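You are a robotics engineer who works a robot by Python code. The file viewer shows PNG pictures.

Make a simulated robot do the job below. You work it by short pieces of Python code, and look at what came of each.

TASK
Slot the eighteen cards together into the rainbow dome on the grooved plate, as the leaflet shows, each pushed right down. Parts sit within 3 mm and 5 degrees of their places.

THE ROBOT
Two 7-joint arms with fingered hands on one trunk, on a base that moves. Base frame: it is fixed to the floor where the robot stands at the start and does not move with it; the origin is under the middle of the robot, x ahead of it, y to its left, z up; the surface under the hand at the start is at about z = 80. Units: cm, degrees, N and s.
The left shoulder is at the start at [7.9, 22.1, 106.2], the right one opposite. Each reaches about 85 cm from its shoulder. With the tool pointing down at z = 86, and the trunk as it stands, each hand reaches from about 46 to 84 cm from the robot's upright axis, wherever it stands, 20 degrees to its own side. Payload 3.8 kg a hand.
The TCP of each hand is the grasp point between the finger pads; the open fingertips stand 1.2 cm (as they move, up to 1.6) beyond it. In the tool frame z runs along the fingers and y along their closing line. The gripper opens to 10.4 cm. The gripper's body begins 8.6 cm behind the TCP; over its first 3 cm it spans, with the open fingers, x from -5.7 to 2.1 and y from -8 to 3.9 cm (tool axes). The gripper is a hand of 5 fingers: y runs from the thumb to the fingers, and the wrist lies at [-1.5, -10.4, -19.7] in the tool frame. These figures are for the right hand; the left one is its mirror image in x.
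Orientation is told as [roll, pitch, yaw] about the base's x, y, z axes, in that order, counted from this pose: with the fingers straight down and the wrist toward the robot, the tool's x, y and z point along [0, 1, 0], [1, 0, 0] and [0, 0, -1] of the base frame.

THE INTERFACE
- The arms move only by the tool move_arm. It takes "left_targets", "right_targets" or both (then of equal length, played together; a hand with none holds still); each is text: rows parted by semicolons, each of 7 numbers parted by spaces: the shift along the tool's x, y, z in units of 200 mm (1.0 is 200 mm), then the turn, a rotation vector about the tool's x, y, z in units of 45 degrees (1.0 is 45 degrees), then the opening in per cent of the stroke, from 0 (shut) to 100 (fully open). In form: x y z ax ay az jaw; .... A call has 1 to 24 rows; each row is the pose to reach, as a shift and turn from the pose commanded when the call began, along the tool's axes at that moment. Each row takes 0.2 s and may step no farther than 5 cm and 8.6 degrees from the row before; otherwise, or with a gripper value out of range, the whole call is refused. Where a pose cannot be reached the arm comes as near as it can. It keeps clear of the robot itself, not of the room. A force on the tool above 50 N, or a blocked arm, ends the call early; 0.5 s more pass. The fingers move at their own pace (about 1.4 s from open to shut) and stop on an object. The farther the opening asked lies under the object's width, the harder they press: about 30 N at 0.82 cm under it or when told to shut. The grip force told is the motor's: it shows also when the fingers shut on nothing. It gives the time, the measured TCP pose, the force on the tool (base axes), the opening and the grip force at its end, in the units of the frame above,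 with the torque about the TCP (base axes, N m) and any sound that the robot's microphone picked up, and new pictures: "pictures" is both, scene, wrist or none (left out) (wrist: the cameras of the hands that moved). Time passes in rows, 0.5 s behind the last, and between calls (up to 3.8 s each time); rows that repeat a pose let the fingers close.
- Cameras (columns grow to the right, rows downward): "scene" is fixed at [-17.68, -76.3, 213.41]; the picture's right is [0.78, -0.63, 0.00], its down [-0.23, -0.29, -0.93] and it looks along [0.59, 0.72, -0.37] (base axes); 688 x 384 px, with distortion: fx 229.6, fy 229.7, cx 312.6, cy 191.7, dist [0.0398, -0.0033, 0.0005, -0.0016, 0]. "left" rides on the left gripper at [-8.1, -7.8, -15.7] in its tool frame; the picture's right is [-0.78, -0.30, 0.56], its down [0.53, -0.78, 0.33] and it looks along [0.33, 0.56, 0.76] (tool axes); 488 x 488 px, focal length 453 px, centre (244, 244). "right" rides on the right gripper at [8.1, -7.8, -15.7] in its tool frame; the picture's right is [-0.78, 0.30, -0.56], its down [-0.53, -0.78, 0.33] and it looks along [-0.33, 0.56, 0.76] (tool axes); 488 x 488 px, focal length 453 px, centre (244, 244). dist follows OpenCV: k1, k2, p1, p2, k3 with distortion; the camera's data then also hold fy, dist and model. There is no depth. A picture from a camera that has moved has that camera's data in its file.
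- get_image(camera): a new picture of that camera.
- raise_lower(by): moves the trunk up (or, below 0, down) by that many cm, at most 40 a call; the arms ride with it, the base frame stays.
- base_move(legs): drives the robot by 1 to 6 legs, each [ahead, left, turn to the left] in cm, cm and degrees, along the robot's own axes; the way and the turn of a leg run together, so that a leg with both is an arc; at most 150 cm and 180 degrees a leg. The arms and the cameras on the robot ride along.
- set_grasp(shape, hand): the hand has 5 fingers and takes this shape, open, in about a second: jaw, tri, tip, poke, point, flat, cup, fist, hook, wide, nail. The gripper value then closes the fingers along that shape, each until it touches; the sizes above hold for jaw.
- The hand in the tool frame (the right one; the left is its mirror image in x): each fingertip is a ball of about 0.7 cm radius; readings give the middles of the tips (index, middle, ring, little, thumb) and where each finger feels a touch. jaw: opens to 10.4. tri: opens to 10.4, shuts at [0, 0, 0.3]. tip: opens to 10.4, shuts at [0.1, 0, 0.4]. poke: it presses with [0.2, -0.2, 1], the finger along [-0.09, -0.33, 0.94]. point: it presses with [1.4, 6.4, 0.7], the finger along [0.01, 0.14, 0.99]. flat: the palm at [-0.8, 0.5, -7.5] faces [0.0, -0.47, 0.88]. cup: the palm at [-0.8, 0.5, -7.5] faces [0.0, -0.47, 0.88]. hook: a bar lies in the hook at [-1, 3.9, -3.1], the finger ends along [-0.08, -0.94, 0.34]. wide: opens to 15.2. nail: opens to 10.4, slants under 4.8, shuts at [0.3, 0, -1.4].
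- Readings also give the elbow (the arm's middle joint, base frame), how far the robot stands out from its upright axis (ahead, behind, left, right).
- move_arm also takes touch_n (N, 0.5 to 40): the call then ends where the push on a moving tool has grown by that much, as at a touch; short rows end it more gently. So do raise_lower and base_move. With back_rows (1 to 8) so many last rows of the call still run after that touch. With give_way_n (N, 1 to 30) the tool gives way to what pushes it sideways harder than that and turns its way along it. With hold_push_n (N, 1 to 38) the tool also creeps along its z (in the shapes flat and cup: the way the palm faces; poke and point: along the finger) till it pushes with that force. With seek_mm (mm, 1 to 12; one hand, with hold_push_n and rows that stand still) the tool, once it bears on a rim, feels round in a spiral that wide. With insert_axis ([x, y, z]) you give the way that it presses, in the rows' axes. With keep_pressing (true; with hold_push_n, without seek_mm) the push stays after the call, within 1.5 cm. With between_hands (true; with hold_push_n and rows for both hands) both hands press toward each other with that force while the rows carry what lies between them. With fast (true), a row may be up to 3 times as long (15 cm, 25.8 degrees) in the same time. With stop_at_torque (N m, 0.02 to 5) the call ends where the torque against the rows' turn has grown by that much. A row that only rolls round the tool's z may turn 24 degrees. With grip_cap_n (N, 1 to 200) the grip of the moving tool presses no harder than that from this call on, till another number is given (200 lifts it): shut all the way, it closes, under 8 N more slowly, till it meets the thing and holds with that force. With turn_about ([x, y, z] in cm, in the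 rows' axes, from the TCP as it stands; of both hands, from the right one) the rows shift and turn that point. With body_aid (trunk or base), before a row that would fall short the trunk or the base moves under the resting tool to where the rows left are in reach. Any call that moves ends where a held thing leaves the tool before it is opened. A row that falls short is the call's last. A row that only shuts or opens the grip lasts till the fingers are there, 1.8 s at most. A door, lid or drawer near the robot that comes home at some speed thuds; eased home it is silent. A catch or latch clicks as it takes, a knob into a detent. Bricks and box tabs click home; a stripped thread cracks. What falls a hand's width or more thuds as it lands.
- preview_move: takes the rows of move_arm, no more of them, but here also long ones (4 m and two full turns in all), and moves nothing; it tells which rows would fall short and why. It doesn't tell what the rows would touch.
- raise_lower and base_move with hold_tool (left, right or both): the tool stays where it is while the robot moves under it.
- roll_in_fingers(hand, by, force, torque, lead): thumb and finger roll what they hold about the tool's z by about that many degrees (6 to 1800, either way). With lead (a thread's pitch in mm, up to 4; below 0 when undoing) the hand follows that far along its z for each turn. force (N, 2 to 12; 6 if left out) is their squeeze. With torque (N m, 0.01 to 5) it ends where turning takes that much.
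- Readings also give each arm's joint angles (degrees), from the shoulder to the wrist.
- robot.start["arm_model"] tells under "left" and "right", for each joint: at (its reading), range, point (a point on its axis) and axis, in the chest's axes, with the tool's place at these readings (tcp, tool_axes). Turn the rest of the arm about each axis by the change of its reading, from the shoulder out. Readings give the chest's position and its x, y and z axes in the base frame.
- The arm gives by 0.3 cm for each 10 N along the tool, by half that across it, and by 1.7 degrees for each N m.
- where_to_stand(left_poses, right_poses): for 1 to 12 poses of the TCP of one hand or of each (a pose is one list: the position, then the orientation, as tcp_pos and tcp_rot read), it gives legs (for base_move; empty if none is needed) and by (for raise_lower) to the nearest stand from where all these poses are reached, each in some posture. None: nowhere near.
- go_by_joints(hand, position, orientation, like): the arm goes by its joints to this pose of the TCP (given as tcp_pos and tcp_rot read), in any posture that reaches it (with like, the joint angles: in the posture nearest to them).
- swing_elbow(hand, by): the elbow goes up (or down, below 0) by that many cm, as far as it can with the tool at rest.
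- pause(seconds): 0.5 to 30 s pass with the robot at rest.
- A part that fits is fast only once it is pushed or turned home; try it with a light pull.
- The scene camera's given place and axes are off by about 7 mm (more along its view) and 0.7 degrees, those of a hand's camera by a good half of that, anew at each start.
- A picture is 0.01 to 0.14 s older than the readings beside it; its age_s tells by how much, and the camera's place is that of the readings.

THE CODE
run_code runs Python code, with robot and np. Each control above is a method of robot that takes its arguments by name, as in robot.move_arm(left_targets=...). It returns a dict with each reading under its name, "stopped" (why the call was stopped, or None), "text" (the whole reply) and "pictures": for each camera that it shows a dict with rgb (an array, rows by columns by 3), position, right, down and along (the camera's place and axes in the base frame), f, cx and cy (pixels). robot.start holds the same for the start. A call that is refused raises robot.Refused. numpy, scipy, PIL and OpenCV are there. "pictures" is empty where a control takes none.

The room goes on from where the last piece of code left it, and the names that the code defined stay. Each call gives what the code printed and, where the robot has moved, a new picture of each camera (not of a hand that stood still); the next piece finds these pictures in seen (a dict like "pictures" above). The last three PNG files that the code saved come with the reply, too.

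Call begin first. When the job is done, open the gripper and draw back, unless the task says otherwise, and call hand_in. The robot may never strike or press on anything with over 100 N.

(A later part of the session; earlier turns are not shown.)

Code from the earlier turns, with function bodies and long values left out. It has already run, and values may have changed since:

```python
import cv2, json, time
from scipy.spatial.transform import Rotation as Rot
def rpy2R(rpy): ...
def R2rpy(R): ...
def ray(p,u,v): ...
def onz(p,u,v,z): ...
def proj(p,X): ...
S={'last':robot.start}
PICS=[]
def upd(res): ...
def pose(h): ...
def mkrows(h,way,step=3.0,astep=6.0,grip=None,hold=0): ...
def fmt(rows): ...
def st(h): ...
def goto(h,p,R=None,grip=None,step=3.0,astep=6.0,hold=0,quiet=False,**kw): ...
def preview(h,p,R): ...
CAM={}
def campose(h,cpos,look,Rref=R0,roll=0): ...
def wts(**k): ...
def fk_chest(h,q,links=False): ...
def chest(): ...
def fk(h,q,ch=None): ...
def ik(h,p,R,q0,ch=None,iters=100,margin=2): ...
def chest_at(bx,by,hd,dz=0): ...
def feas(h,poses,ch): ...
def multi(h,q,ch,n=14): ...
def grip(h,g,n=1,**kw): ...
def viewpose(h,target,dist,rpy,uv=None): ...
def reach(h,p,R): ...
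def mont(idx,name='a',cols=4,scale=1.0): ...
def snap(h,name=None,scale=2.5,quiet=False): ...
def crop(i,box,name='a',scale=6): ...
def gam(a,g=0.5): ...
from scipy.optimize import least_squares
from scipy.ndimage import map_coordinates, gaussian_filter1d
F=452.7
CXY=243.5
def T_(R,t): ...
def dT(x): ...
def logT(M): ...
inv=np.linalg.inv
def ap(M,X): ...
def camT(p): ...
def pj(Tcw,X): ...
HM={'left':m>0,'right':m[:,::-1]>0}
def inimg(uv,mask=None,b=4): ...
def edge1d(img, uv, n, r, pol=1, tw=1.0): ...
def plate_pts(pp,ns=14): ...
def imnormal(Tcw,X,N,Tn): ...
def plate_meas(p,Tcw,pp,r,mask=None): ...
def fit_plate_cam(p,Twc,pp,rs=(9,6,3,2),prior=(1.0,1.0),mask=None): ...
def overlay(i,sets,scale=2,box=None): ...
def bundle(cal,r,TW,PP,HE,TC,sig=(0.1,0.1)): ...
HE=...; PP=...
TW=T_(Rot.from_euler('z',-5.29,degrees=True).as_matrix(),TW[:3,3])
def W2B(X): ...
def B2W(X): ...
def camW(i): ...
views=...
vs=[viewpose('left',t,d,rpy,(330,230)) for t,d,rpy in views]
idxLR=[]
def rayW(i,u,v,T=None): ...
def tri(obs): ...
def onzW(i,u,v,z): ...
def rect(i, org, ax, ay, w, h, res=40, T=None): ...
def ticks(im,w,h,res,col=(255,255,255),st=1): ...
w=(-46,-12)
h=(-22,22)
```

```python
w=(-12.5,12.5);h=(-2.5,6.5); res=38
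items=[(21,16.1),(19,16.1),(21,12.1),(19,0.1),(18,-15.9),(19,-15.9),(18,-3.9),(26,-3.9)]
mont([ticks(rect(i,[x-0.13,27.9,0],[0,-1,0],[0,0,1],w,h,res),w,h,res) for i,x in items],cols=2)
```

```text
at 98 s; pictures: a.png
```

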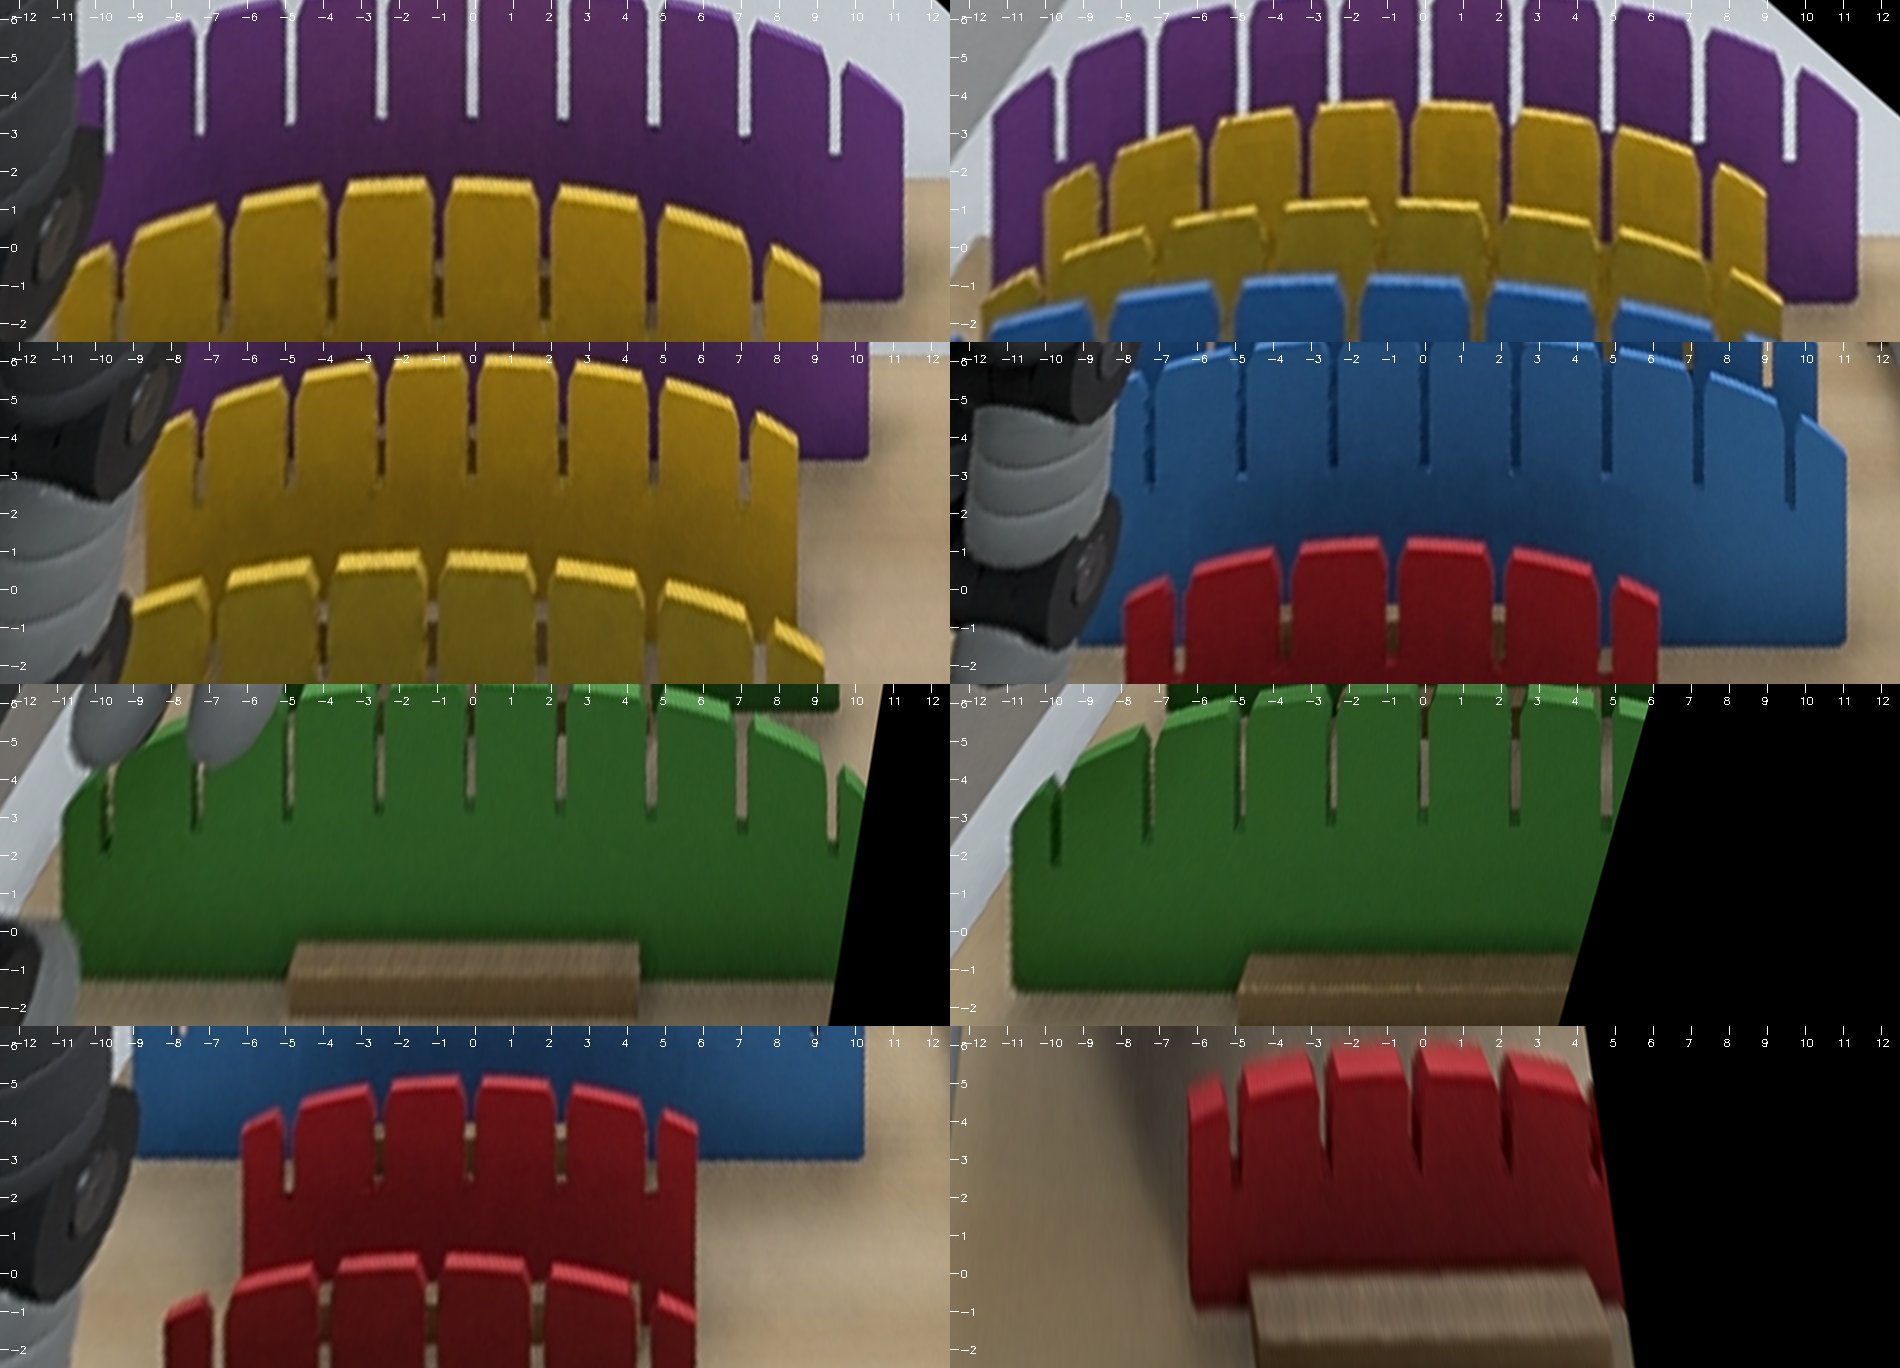

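```python
COL=['red','yellow','green','blue','purple']; XO=[9.6,7.2,4.8,2.4,0]; NS=[2,3,4,4,4]
# shape: t, sw(slot half width), h0,H,Rr (top), sa,sb (slot floor), L[5]
SH={'lo':np.r_[0.3,0.17, 2.0,6.3,13.0, 1.0,0.45, 5.97,8.57,10.77,11.07,11.37]}
def htop(sh,k,y): return sh[2]+sh[3]*np.sqrt(np.clip(1-(XO[k]**2+np.asarray(y)**2)/sh[4]**2,1e-4,1))
def outline(kind,k,sh=None,ds=0.45):
    sh=SH[kind] if sh is None else sh
    L=sh[7+k]; sw=sh[1]; js=np.arange(-NS[k],NS[k]+1)*2.4; L0=[6.0,8.6,10.8,11.1,11.4][k]; o=[]
    nb=int(2*L0/ds)
    for a in np.linspace(-1,1,nb)*(L0-0.35):
        if kind=='up' and np.abs(a-js).min()<0.55: continue
        o.append((a,0,0,-1,0))
    for sg in(-1,1):
        for f in np.linspace(0.08,0.9,12): o.append((sg*L,f*htop(sh,k,L0),sg,0,1))
    for a in np.linspace(-1,1,nb)*(L0-0.3):
        if kind=='lo' and np.abs(a-js).min()<0.55: continue
        s=(htop(sh,k,a+.01)-htop(sh,k,a-.01))/.02; nn=np.hypot(s,1); o.append((a,htop(sh,k,a),-s/nn,1/nn,2))
    for y in js:
        h=htop(sh,k,y); f0=sh[5]+sh[6]*h
        for sg in(-1,1):
            for f in np.linspace(0,1,4):
                z=(f0+0.5)+(h-0.9-f0-0.5)*f if kind=='lo' else 0.7+(f0-0.4-0.7)*f
                o.append((y+sg*sw,z,-sg,0,3))
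        o.append((y,f0,0,1 if kind=='lo' else -1,4))
    o=np.array(o,float); z=np.zeros(len(o))
    return np.c_[z,o[:,0],o[:,1]],np.c_[z,o[:,2],o[:,3]],o[:,4].astype(int)
def inside(kind,k,y,z,m=0.0):
    sh=SH[kind]; ok=(np.abs(y)<sh[7+k]+m)&(z>-m)&(z<htop(sh,k,y)+m)
    j=np.clip(np.round(y/2.4),-NS[k],NS[k])*2.4; f0=sh[5]+sh[6]*htop(sh,k,j)
    slot=(np.abs(y-j)<sh[1]-m)&((z>f0+m) if kind=='lo' else (z<f0-m))
    return ok&~slot
def occl(c,X,cards,m=0.12):
    # True where the way from camera c to X meets one of the cards
    hit=np.zeros(len(X),bool)
    for cd in cards:
        Ti=inv(cd['T']); a=ap(Ti,c); B=ap(Ti,X); t=SH[cd['kind']][0]
        for xf in(-t/2,t/2):
            s=(xf-a[0])/(B[:,0]-a[0]+1e-12); Y=a+(B-a)*s[:,None]
            hit|=(s>0)&(s<1)&inside(cd['kind'],cd['k'],Y[:,1],Y[:,2],m)
    return hit
def boxhit(c,X,boxes):
    hit=np.zeros(len(X),bool); d=X-c
    for lo,hi in boxes:
        t1=(np.array(lo)-c)/(d+1e-12); t2=(np.array(hi)-c)/(d+1e-12)
        tn=np.minimum(t1,t2).max(1); tf=np.maximum(t1,t2).min(1); hit|=(tn<tf)&(tn<1)&(tf>0)
    return hit
def silh(cd,c,sh=None,side=None):
    sh=SH[cd['kind']] if sh is None else sh
    X,N,K=outline(cd['kind'],cd['k'],sh)
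    if side is None:
        a=ap(inv(cd['T']),c); fr=np.sign(a[0]); vis=((a-X)*N).sum(1)>0; side=np.where(vis,-fr,fr)
    X=X.copy(); X[:,0]=side*sh[0]/2
    return X,N,K,side
HUE={0:(0,9),1:(23,5),2:(54,14),3:(106,8),4:(140,14)}
def huemask(rgb,k):
    hsv=cv2.cvtColor(rgb,cv2.COLOR_RGB2HSV).astype(int); h0,dh=HUE[k]
    return (np.abs((hsv[...,0]-h0+90)%180-90)<=dh)&(hsv[...,1]>[120,165,90,110,80][k])&(hsv[...,2]>18)
def chroma(rgb,k):
    r,g,b=[rgb[...,i].astype(float) for i in range(3)]
    return [r-g*1.15, (r+g)/2-b*1.3, g-(r+b)/2, b-r, (r+b)/2-g][k]
def samp(rgb,uv): return np.stack([map_coordinates(rgb[...,c].astype(float),[uv[:,1],uv[:,0]],order=1,mode='nearest') for c in range(3)],1)
def card_meas(p,Twc,cd,others,r,mask=None,boxes=()):
    c=Twc[:3,3]; Xc,Nc,K,side=silh(cd,c); X=ap(cd['T'],Xc); N=Nc@cd['T'][:3,:3].T; Tn=np.cross(Nc,[1,0,0])@cd['T'][:3,:3].T
    uv,n=imnormal(inv(Twc),X,N,Tn); rgb=p['rgb']; k=cd['k']
    ok=inimg(uv,HM[p['hand']] if mask is None else mask)&~occl(c,X,others)&~boxhit(c,X,boxes)
    # a slot must be seen open by 1.3 px or more
    d=X-c; d/=np.linalg.norm(d,axis=1,keepdims=True); dl=d@cd['T'][:3,:3]; sh=SH[cd['kind']]
    openw=(2*sh[1]-sh[0]*np.abs(dl[:,1]/(dl[:,0]+1e-9)))*np.abs(dl[:,0])/np.sqrt(dl[:,0]**2+dl[:,1]**2)*F/np.linalg.norm(X-c,axis=1)
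    ok&=(K<3)|(openw>2.0)
    rr=np.where(K>=3,min(r,1.5),r)
    off,s=edge1d(chroma(rgb,k),uv,n,r,-1)
    if r>1.5:
        o2,s2=edge1d(chroma(rgb,k),uv,n,1.5,-1); off=np.where(K>=3,o2,off); s=np.where(K>=3,s2,s)
    m=uv+off[:,None]*n; ok&=s>4
    if r<=2.5:
        ci,co=samp(rgb,m-1.5*n),samp(rgb,m+1.5*n); w=ci-co; nw=np.linalg.norm(w,axis=1); w/=nw[:,None]+1e-9
        S_=np.arange(-3.5,3.51,.25); tt=np.stack([-n[:,1],n[:,0]],1); prof=0
        for kk in(-1,0,1):
            q=(m[:,None,:]+S_[None,:,None]*n[:,None,:]+kk*tt[:,None,:]).reshape(-1,2); prof=prof+(samp(rgb,q).reshape(len(m),-1,3)*w[:,None,:]).sum(2)/3
        g=-gaussian_filter1d(prof,2.0,axis=1,order=1); j=g[:,10:-10].argmax(1)+10; ar=np.arange(len(m)); a,b,cc=g[ar,j-1],g[ar,j],g[ar,j+1]
        o=S_[j]+.25*np.clip(.5*(a-cc)/np.minimum(a-2*b+cc,-1e-9),-1,1); ok&=(j>10)&(j<len(S_)-11)&(nw>18); m=m+o[:,None]*n
    hm=huemask(rgb,k); ij=np.clip((m-2.2*n).round().astype(int),0,487); ok&=hm[ij[:,1],ij[:,0]]
    ij=np.clip((m+2.2*n).round().astype(int),0,487); ok&=~hm[ij[:,1],ij[:,0]]|(K>=3)
    return ok,m,n,side,K
RL=[dict(kind='lo',k=k,T=T_(np.eye(3),[x+.1,27.95,-1.5]),name='L%d'%i) for i,(k,x) in enumerate(zip([2,2,0,0,3,3,1,1,4],range(-16,17,4)))]
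def holders(y0): return [((x-0.75,y0-4.8,-2),(x+0.85,y0+4.8,-0.75)) for x in range(-16,17,4)]
def drawcards(i,cards,T=None,scale=2,box=None,extra=[]):
    T=camW(i) if T is None else T; sets=[]
    for cd in cards:
        X=ap(cd['T'],silh(cd,T[:3,3])[0]); v=~occl(T[:3,3],X,[o for o in cards if o is not cd],0); sets.append((pj(inv(T),X[v]),(255,255,255) if cd['k']!=4 else (255,0,0)))
    return overlay(i,sets+extra,scale,box)
mont([drawcards(i,RL) for i in(19,21)],cols=2)
```

```text
at 98 s; pictures: a.png
```

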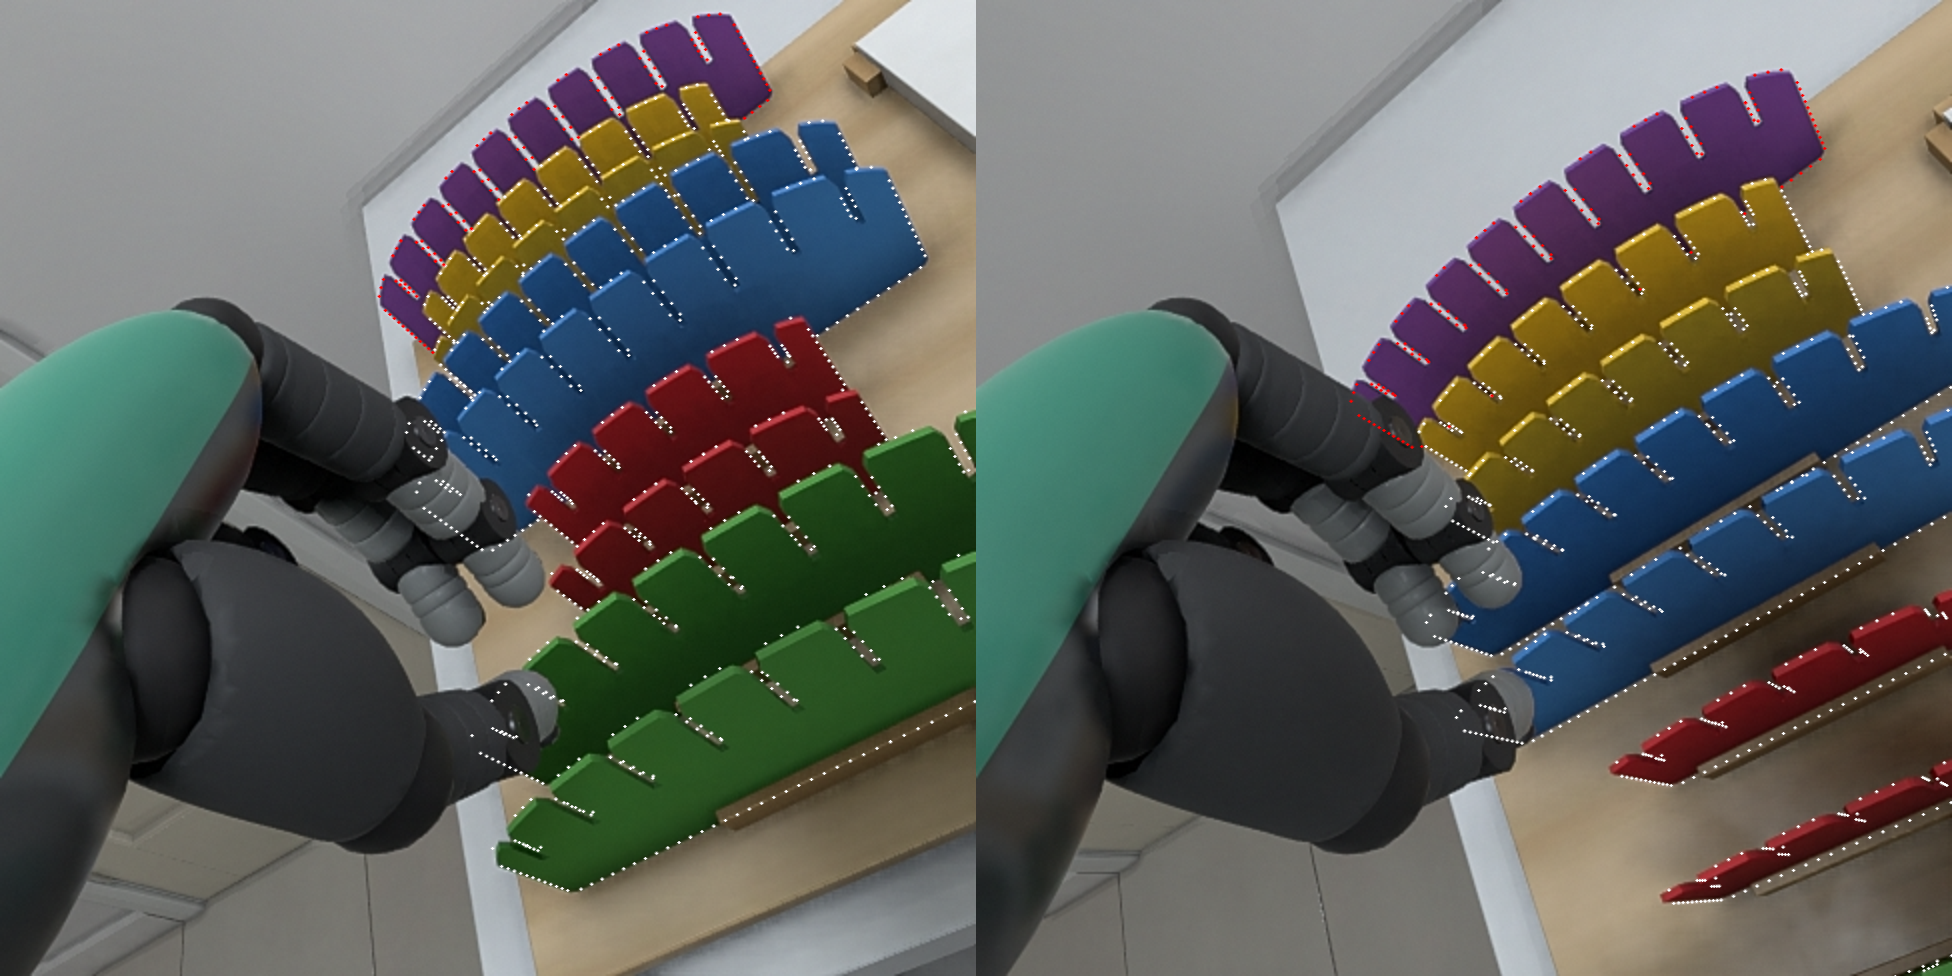

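```python
CW={}
def cw(i): return CW[i] if i in CW else camW(i)
def rackfit(cards,pics,r,boxes,fitshape=True,useplate=True):
    kind=cards[0]['kind']; M={}; PM={}
    for i in pics:
        for j,cd in enumerate(cards):
            mm=card_meas(PICS[i],cw(i),cd,[o for o in cards if o is not cd],r,boxes=boxes)
            if mm[0].sum()>3: M[i,j]=mm
        ok,m,n=plate_meas(PICS[i],inv(cw(i)),PP,max(r,2)); ok&=~occl(cw(i)[:3,3],plate_pts(PP)[0],cards,0.3)
        PM[i]=(ok,m,n)
    sh0=SH[kind].copy(); nc=len(cards); T0=[cd['T'].copy() for cd in cards]; C0={i:camW(i) for i in pics}; XP=plate_pts(PP)[0]
    def unpack(x):
        sh=x[:12]; e=x[13:13+4*nc].reshape(nc,4); ec=x[13+4*nc:].reshape(-1,6)
        Ts=[T_(Rot.from_euler('xyz',[0,e[j,2],e[j,3]],degrees=True).as_matrix(),[e[j,0],e[j,1],x[12]]) for j in range(nc)]
        return sh,Ts,{i:C0[i]@dT(ec[a]) for a,i in enumerate(pics)},e,ec
    def f(x,det=False):
        sh,Ts,Cs,e,ec=unpack(x); out=[]; Ks=[]; OL={k:outline(kind,k,sh)[0] for k in range(5)}; Ci={i:inv(Cs[i]) for i in pics}
        for (i,j),(ok,m,n,side,K) in M.items():
            X=OL[cards[j]['k']][ok].copy(); X[:,0]=side[ok]*sh[0]/2
            out.append(((pj(Ci[i]@Ts[j],X)-m[ok])*n[ok]).sum(1)/0.3); Ks.append(K[ok])
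        if det: return np.concatenate(out)*.3,np.concatenate(Ks)
        for i in pics:
            ok,m,n=PM[i]; out.append(((pj(Ci[i],XP[ok])-m[ok])*n[ok]).sum(1)/0.3)
        out.append((ec/np.repeat([.025,.02],3)).ravel()); out.append(e[:,2:].ravel()/1.0); out.append((sh-sh0)/(1 if fitshape else 1e-4))
        return np.concatenate(out)
    x0=np.r_[sh0,T0[0][2,3],np.concatenate([np.r_[T[:2,3],Rot.from_matrix(T[:3,:3]).as_euler('xyz',degrees=True)[1:]] for T in T0]),np.concatenate([logT(inv(C0[i])@cw(i)) for i in pics])]
    s=least_squares(f,x0,loss='soft_l1',f_scale=max(1.5,r/2),max_nfev=12)
    sh,Ts,Cs,e,ec=unpack(s.x); SH[kind]=sh.copy(); CW.update(Cs)
    for cd,T in zip(cards,Ts): cd['T']=T
    res,Ks=f(s.x,True)
    print('r',r,'z',round(s.x[12],3),[(k,int((Ks==k).sum()),round(float(np.median(res[Ks==k])),2),round(float(res[Ks==k].std()),2)) for k in range(5) if (Ks==k).any()]); print(sh)
    return e,ec
t0=time.time()
for r in(4,2.5,2):
    e,ec=rackfit(RL,idxLR,r,holders(27.95))
print(e);print(ec,time.time()-t0)
mont([drawcards(i,RL,cw(i),4,(170,0,440,250)) for i in(19,21)],cols=2)
```

```text
r 4 z -1.37 [(0, 562, 0.02, 0.38), (1, 888, 0.01, 0.17), (2, 973, -0.02, 0.24), (3, 1310, 0.03, 0.3), (4, 108, -0.02, 0.4)]
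[ 0.198  0.168  3.284  5.019 12.05   0.434  0.502  5.976  8.579 10.764 11.073 11.348]
r 2.5 z -1.404 [(0, 546, 0.01, 0.08), (1, 882, 0.02, 0.11), (2, 972, -0.03, 0.21), (3, 1876, 0.03, 0.28), (4, 176, 0.01, 0.21)]
[ 0.225  0.155  3.358  4.938 12.016  0.478  0.499  5.983  8.59  10.79  11.086 11.378]
r 2 z -1.404 [(0, 548, 0.01, 0.08), (1, 881, 0.02, 0.11), (2, 977, -0.03, 0.21), (3, 1587, 0.03, 0.26), (4, 154, 0.01, 0.19)]
[ 0.227  0.154  3.347  4.948 12.021  0.467  0.501  5.982  8.59  10.789 11.085 11.377]
[[-15.968  27.978   0.056  -0.035]
 [-11.96   27.977   0.015  -0.023]
 [ -7.956  27.979   0.012  -0.012]
 [ -3.958  27.975   0.104   0.002]
 [  0.041  27.967   0.074  -0.026]
 [  4.042  27.968   0.152  -0.04 ]
 [  8.039  27.963   0.173  -0.006]
 [ 12.03   27.966   0.225   0.004]
 [ 16.036  27.964  -0.143  -0.016]]
[[ 0.104  0.059 -0.101  0.067 -0.011 -0.013]
 [-0.03  -0.011  0.005  0.009 -0.065  0.014]
 [ 0.068  0.018  0.072 -0.037 -0.011 -0.005]
 [ 0.037  0.045 -0.083  0.022  0.011 -0.036]
 [ 0.032  0.023  0.008  0.005 -0.006  0.026]
 [-0.045  0.058  0.035 -0.014 -0.047  0.029]
 [-0.022  0.034  0.044 -0.012 -0.087 -0.014]
 [-0.004 -0.029  0.001  0.028  0.032 -0.022]
 [ 0.091  0.055 -0.021  0.027  0.099  0.093]] 20.559602975845337
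at 98 s; pictures: none, as the robot has not moved
```

```python
goto('left',[64,45,103],[0,0,-5])
print(W2B([[-16,-28,0],[16,-28,0]]))
views=[([-10,-28,2],37,[0,0,-5]),([0,-28,2],36,[0,-12,-5]),([0,-28,2],36,[0,10,-5]),([10,-28,2],36,[0,0,-5]),([14,-28,2],35,[0,15,-5]),([8,-28,2],38,[-15,10,-35]),([-6,-28,2],38,[-15,10,-35]),([-6,-28,2],38,[0,10,40]),([6,-28,2],38,[0,10,40]),([6,-28,2],36,[15,0,15])]
vs=[viewpose('right',W2B(t),d,rpy,(158,230)) for t,d,rpy in views]
idxRR=[]
for p,R in vs:
    if reach('right',p,R)>0.1 or p[2]<96: print('skip',p); continue
    goto('right',p,R,hold=2); idxRR.append(snap('right'))
    if S['stopped']: break
mont(idxRR,cols=5,scale=0.8)
```

```text
left pos [64.12, 44.93, 103.03] rot [0.5, -0.3, -4.6] F [0.2, 0.1, -0.2] M [-0.03, -0.03, 0.01] gap 1.19 gf 0.0 stop None
[[ 53.722 -12.804  82.749]
 [ 85.586 -15.754  82.749]]
skip [ 48.422 -14.304 100.223]
skip [ 56.077 -15.192  96.849]
right pos [61.63, -15.72, 101.02] rot [0.1, 9.7, -4.8] F [0.2, 0.3, 0.6] M [0.05, 0.0, -0.01] gap 0.97 gf 0.0 stop None
pic 27
right pos [68.52, -16.43, 99.31] rot [-0.3, 0.1, -4.8] F [-0.5, -0.4, 0.2] M [0.0, -0.01, -0.01] gap 0.97 gf 0.1 stop None
pic 28
right pos [77.61, -17.01, 100.85] rot [0.2, 15.2, -4.9] F [-0.2, 0.4, 0.3] M [0.0, 0.03, 0.0] gap 0.97 gf 0.1 stop None
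pic 29
right pos [71.91, -7.94, 102.86] rot [-14.8, 9.7, -35.2] F [0.3, -0.2, 0.1] M [0.03, 0.0, -0.01] gap 0.97 gf 0.1 stop None
pic 30
right pos [58.18, -6.71, 102.5] rot [-14.9, 9.9, -35.2] F [-0.5, 0.0, -0.1] M [-0.02, -0.04, 0.02] gap 0.97 gf 0.1 stop None
pic 31
right pos [58.18, -20.87, 102.96] rot [0.2, 10.3, 40.1] F [0.5, 0.7, -0.1] M [0.0, 0.0, -0.02] gap 0.97 gf 0.1 stop None
pic 32
right pos [70.16, -21.52, 102.89] rot [0.3, 9.7, 40.3] F [-0.1, -0.1, 0.2] M [0.0, -0.01, 0.0] gap 0.97 gf 0.2 stop None
pic 33
right pos [66.64, -23.26, 98.16] rot [14.3, 0.1, 15.1] F [-0.9, 0.2, 0.5] M [0.0, -0.02, -0.02] gap 0.97 gf 0.2 stop None
pic 34
at 113 s; pictures: scene, right, left, a.png
```

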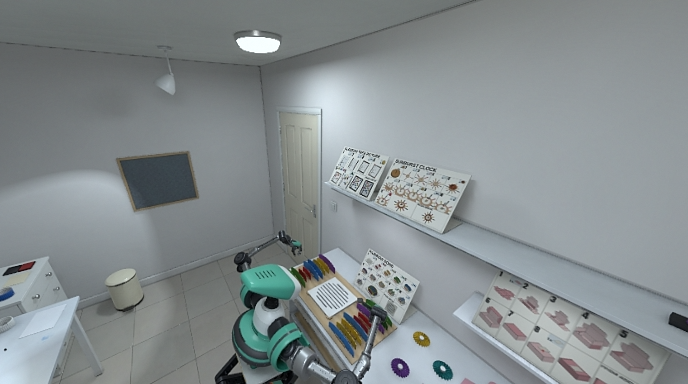

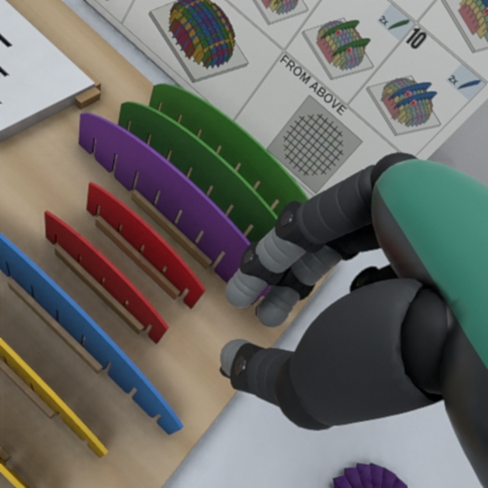

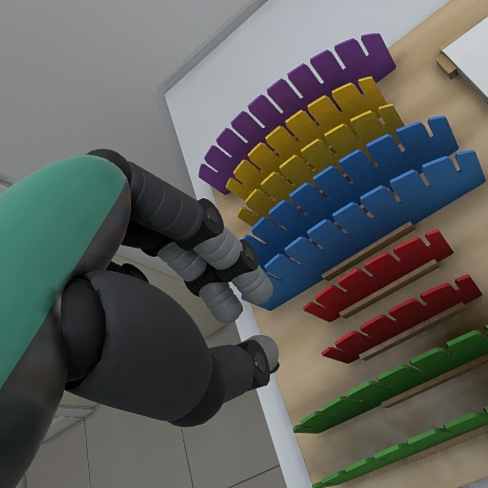

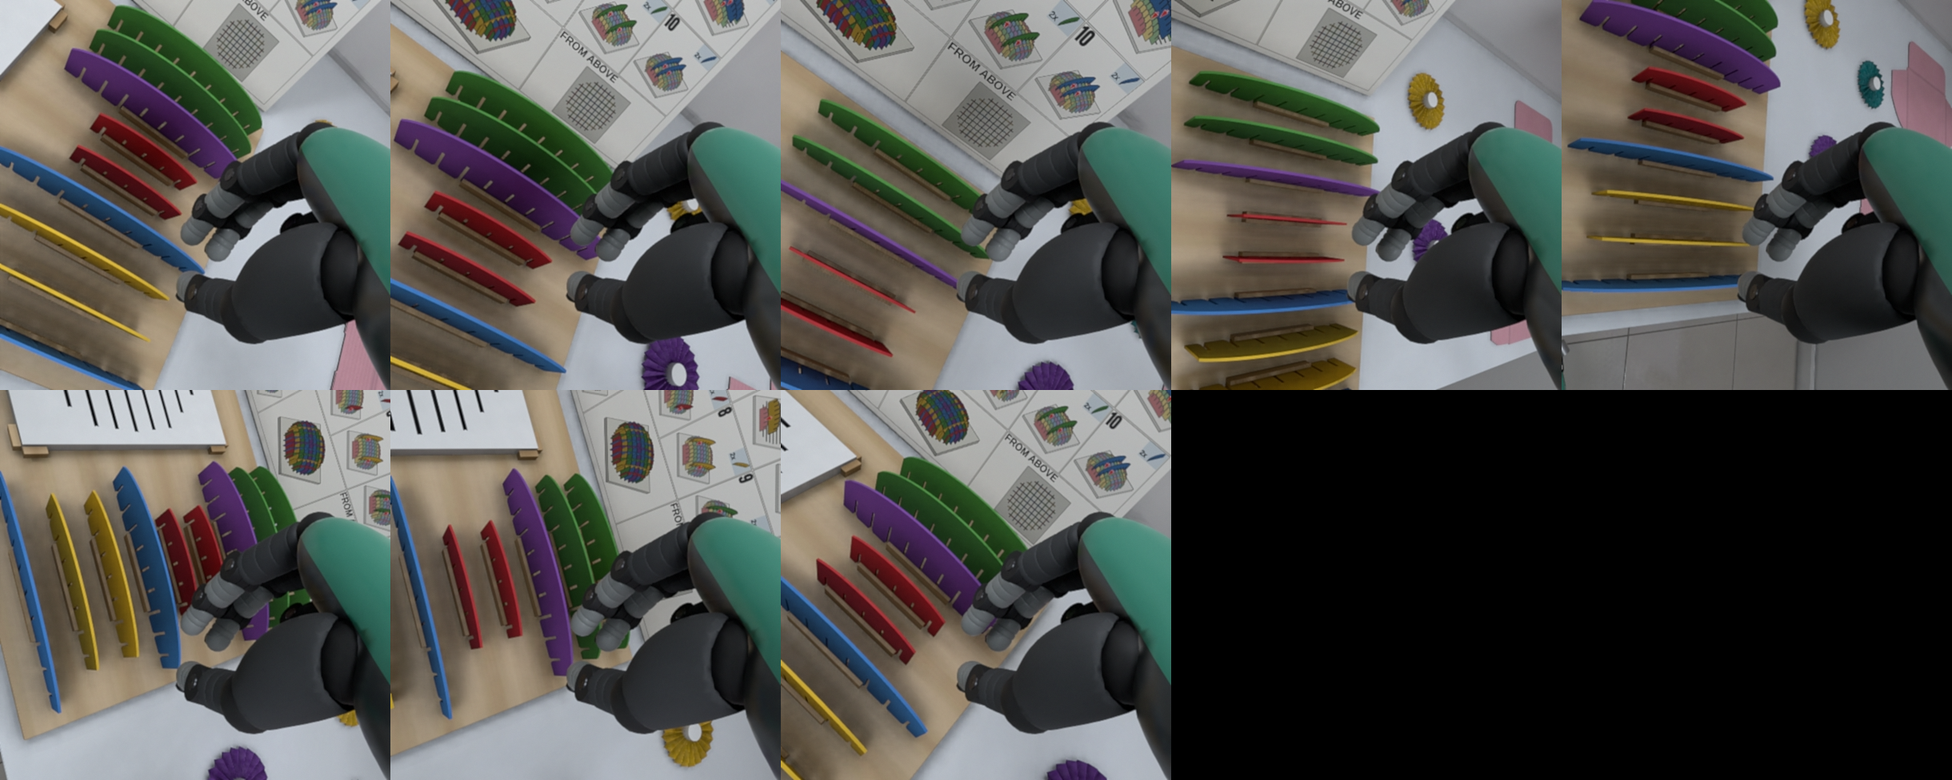

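```python
w=(-12.5,12.5);h=(-2.5,7); res=38
items=[(28,8),(28,16),(27,8),(27,4),(28,12),(27,-4)]
mont([ticks(rect(i,[x-0.12,-28,0],[0,-1,0],[0,0,1],w,h,res),w,h,res) for i,x in items],cols=2)
```

```text
at 113 s; pictures: a.png
```

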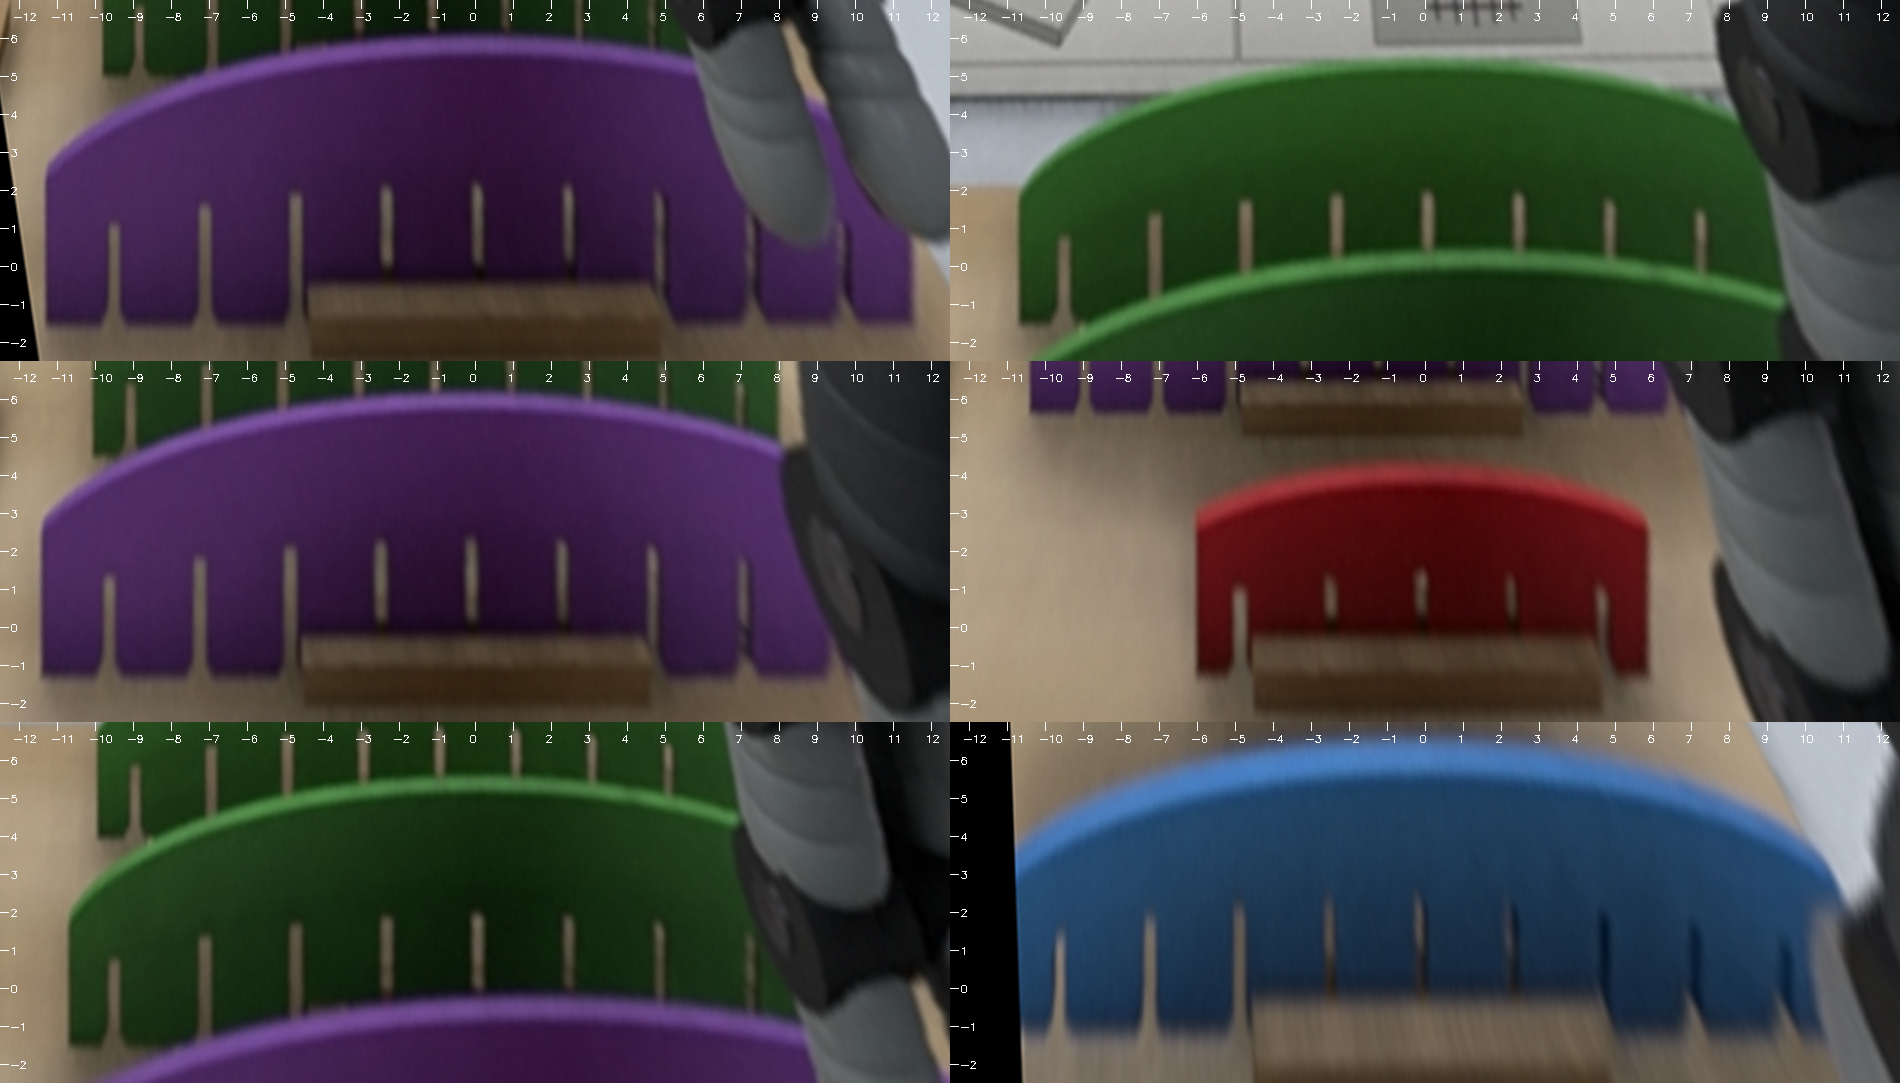

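```python
SH['up']=SH['lo'].copy(); SH['up'][2]-=1.0; SH['up'][5]=0.03; SH['up'][6]=0.5
RR=[dict(kind='up',k=k,T=T_(np.eye(3),[x,-28,-1.4]),name='U%d'%i) for i,(k,x) in enumerate(zip([3,1,1,3,0,0,4,2,2],range(-16,17,4)))]
for r in(4,2.5,2):
    e,ec=rackfit(RR,idxRR,r,holders(-28))
print(e);print(ec)
mont([drawcards(i,RR,cw(i),3,(0,30,320,400)) for i in(27,28)],cols=2)
```

```text
r 4 z -1.339 [(0, 364, 0.06, 0.31), (1, 821, 0.04, 0.19), (2, 1672, -0.02, 0.17), (3, 544, -0.01, 0.28), (4, 114, -0.02, 0.22)]
[ 0.222  0.187  2.092  5.113 12.04   0.08   0.492  5.946  8.566 10.726 11.072 11.35 ]
r 2.5 z -1.398 [(0, 349, 0.03, 0.18), (1, 823, 0.01, 0.13), (2, 1601, -0.03, 0.23), (3, 817, 0.01, 0.21), (4, 141, -0.0, 0.22)]
[ 0.24   0.173  2.146  5.064 12.017  0.184  0.481  5.964  8.588 10.769 11.082 11.381]
r 2 z -1.394 [(0, 347, 0.03, 0.18), (1, 820, 0.01, 0.13), (2, 1601, -0.03, 0.23), (3, 708, 0.0, 0.19), (4, 132, -0.01, 0.18)]
[ 0.241  0.171  2.134  5.072 12.022  0.173  0.483  5.963  8.587 10.768 11.081 11.379]
[[-16.017 -27.952   0.072  -0.045]
 [-11.994 -27.958  -0.086  -0.012]
 [ -7.998 -27.968   0.081  -0.042]
 [ -3.988 -27.969  -0.041  -0.022]
 [  0.01  -27.971   0.085  -0.006]
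 [  4.011 -27.972   0.233   0.018]
 [  8.022 -27.973   0.048  -0.018]
 [ 12.025 -27.973  -0.124  -0.016]
 [ 16.034 -27.975  -0.58   -0.045]]
[[ 0.014  0.048 -0.016  0.013  0.019 -0.023]
 [-0.033 -0.099 -0.045  0.031  0.003  0.045]
 [ 0.019 -0.099 -0.008  0.005 -0.005 -0.09 ]
 [-0.052 -0.138  0.024 -0.082  0.056  0.018]
 [-0.05  -0.052 -0.002  0.027  0.037  0.099]
 [ 0.006  0.018  0.008  0.027  0.144 -0.001]
 [ 0.051 -0.015 -0.142  0.018  0.057  0.002]
 [-0.008 -0.086  0.026  0.023  0.004 -0.003]]
at 113 s; pictures: a.png
```

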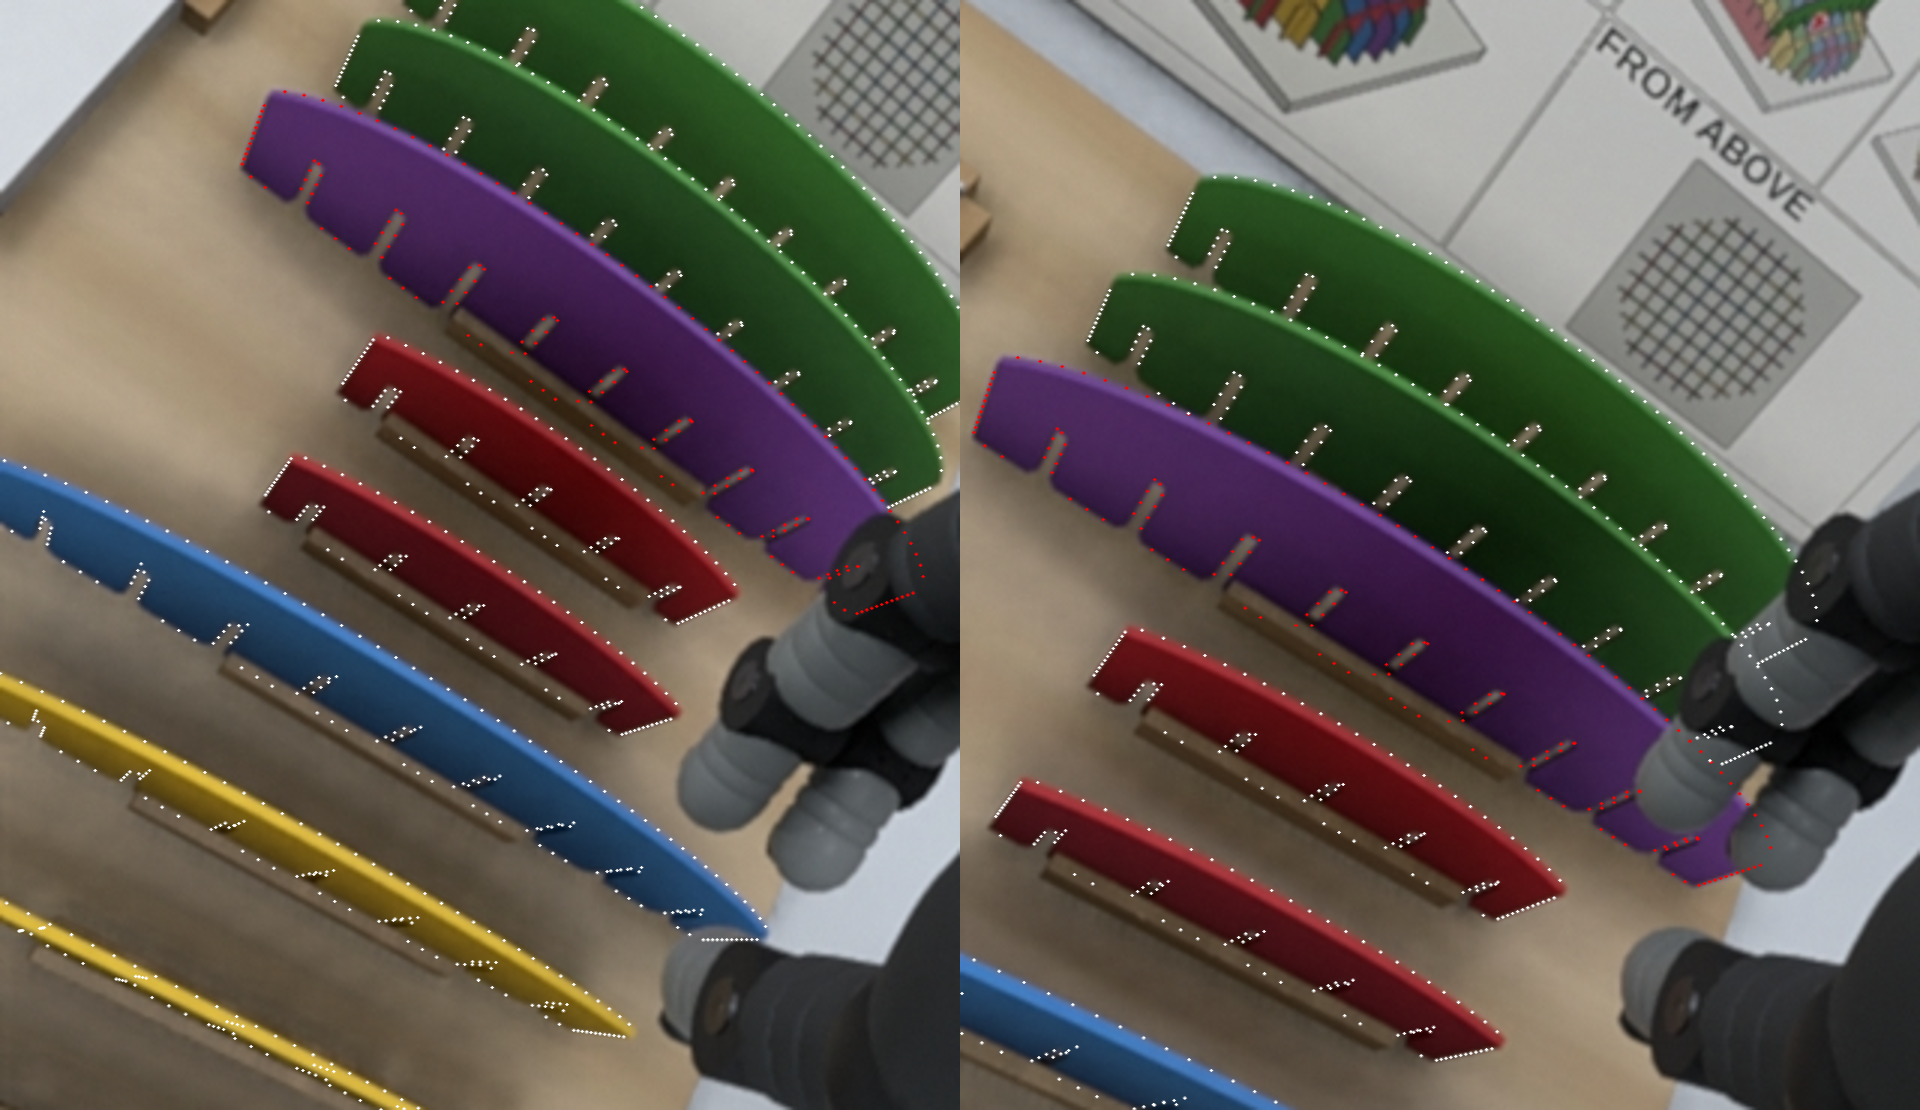

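```python
YAW=-5.29
RW=TW[:3,:3]
def Rw(rpy): return RW@rpy2R(rpy)       # tool orientation given in plate axes
# refined nominal camera-in-tool from all pictures
TCAM={}
for h in('left','right'):
    Ms=[inv(T_(p['tcp'][1],p['tcp'][0]))@camT(p) for p in PICS if p['hand']==h]
    M=T_(Rot.from_matrix([m[:3,:3] for m in Ms]).mean().as_matrix(),np.mean([m[:3,3] for m in Ms],0))
    print(h,M[:3,3],np.std([logT(inv(M)@m) for m in Ms],0),len(Ms))
    TCAM[h]=M@dT(HE[h]); CAM[h]=(TCAM[h][:3,3],TCAM[h][:3,:3]); print(TCAM[h])
def lookpose(h,cposW,lookW,uv,rpyref):
    # tool pose with the camera at cposW, and lookW at pixel uv, nearest to the orientation rpyref (plate axes)
    t,Rc=CAM[h]; Rr=Rw(rpyref); a0=Rr@Rc@np.array([(uv[0]-CXY)/F,(uv[1]-CXY)/F,1]); a0/=np.linalg.norm(a0)
    c=W2B(cposW); d=W2B(lookW)-c; d/=np.linalg.norm(d); ax=np.cross(a0,d)
    R=Rot.from_rotvec(ax/np.linalg.norm(ax)*np.arctan2(np.linalg.norm(ax),a0@d)).as_matrix()@Rr
    return c-R@t,R
for c in([0,-32,24],[0,-30,28]):
    p,R=lookpose('right',c,[0,0,14],(130,200),[0,0,65]); print(B2W(p),R2rpy(RW.T@R),reach('right',p,R))
```

```text
left [ -8.215  -7.794 -15.83 ] [0.069 0.107 0.06  0.082 0.095 0.068] 17
[[ -0.773   0.535   0.341  -8.298]
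 [ -0.293  -0.778   0.555  -7.979]
 [  0.562   0.33    0.759 -15.705]
 [  0.      0.      0.      1.   ]]
right [  8.163  -7.855 -15.663] [0.104 0.114 0.08  0.072 0.064 0.082] 18
[[ -0.779  -0.532  -0.333   8.299]
 [  0.301  -0.782   0.546  -7.79 ]
 [ -0.55    0.325   0.769 -15.552]
 [  0.      0.      0.      1.   ]]
[  6.185 -15.849  15.497] [ 20.38  -39.57   76.901] 3.099064308176131e-14
[  6.107 -15.187  17.29 ] [ 19.723 -31.826  76.803] 2.14412203809913e-14
at 113 s; pictures: none, as the robot has not moved
```

```python
goto('right',W2B([2,-20,22]),Rw([5,-10,50]))
p,R=lookpose('right',[0,-32,24],[0,0,16],(130,200),[0,0,65])
goto('right',p,R)
goto('left',W2B([0,4,16]),Rw([0,0,0]))
ims=[]
for g in(20,10,4):
    grip('left',g,2); ims.append(snap('right')); print(S['left_finger_gap'],S['left_fingertips'])
w=(-7,7);h=(13,25)
pl=B2W(pose('left')[0]); print(pl)
mont([ticks(rect(i,[pl[0],pl[1]-0.5,0],[1,0,0],[0,0,1],w,h,45),w,h,45,(255,0,0)) for i in ims],cols=3)
```

```text
right pos [72.53, -6.59, 104.86] rot [5.3, -10.0, 44.5] F [-0.2, -0.1, -0.2] M [0.0, 0.0, -0.02] gap 0.97 gf 0.0 stop None
right pos [77.04, -2.22, 99.42] rot [20.4, -43.1, 71.8] F [0.3, -0.6, 0.1] M [-0.01, 0.02, 0.01] gap 0.97 gf 0.0 stop None
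left pos [72.28, 17.61, 98.93] rot [0.0, 0.2, -5.2] F [0.6, 1.1, 0.6] M [-0.02, -0.01, 0.0] gap 1.19 gf 0.1 stop None
pic 35
1.95 [[-0.8, 1.65, 0.37], [0.9, 1.74, 0.42], [2.5, -0.73, -5.51], [3.74, -0.79, -6.04], [-0.06, -1.75, 0.29]]
pic 36
0.84 [[-0.88, 1.13, 0.36], [0.91, 1.19, 0.43], [2.54, -0.69, -5.56], [3.75, -0.78, -6.19], [-0.01, -1.15, 0.35]]
pic 37
0.56 [[-0.85, 0.67, 0.33], [1.0, 0.58, 0.13], [2.48, -0.58, -6.08], [3.58, -0.71, -6.69], [0.03, -0.12, -0.01]]
[-0.163  3.98  16.181]
at 123 s; pictures: scene, right, left, a.png
```

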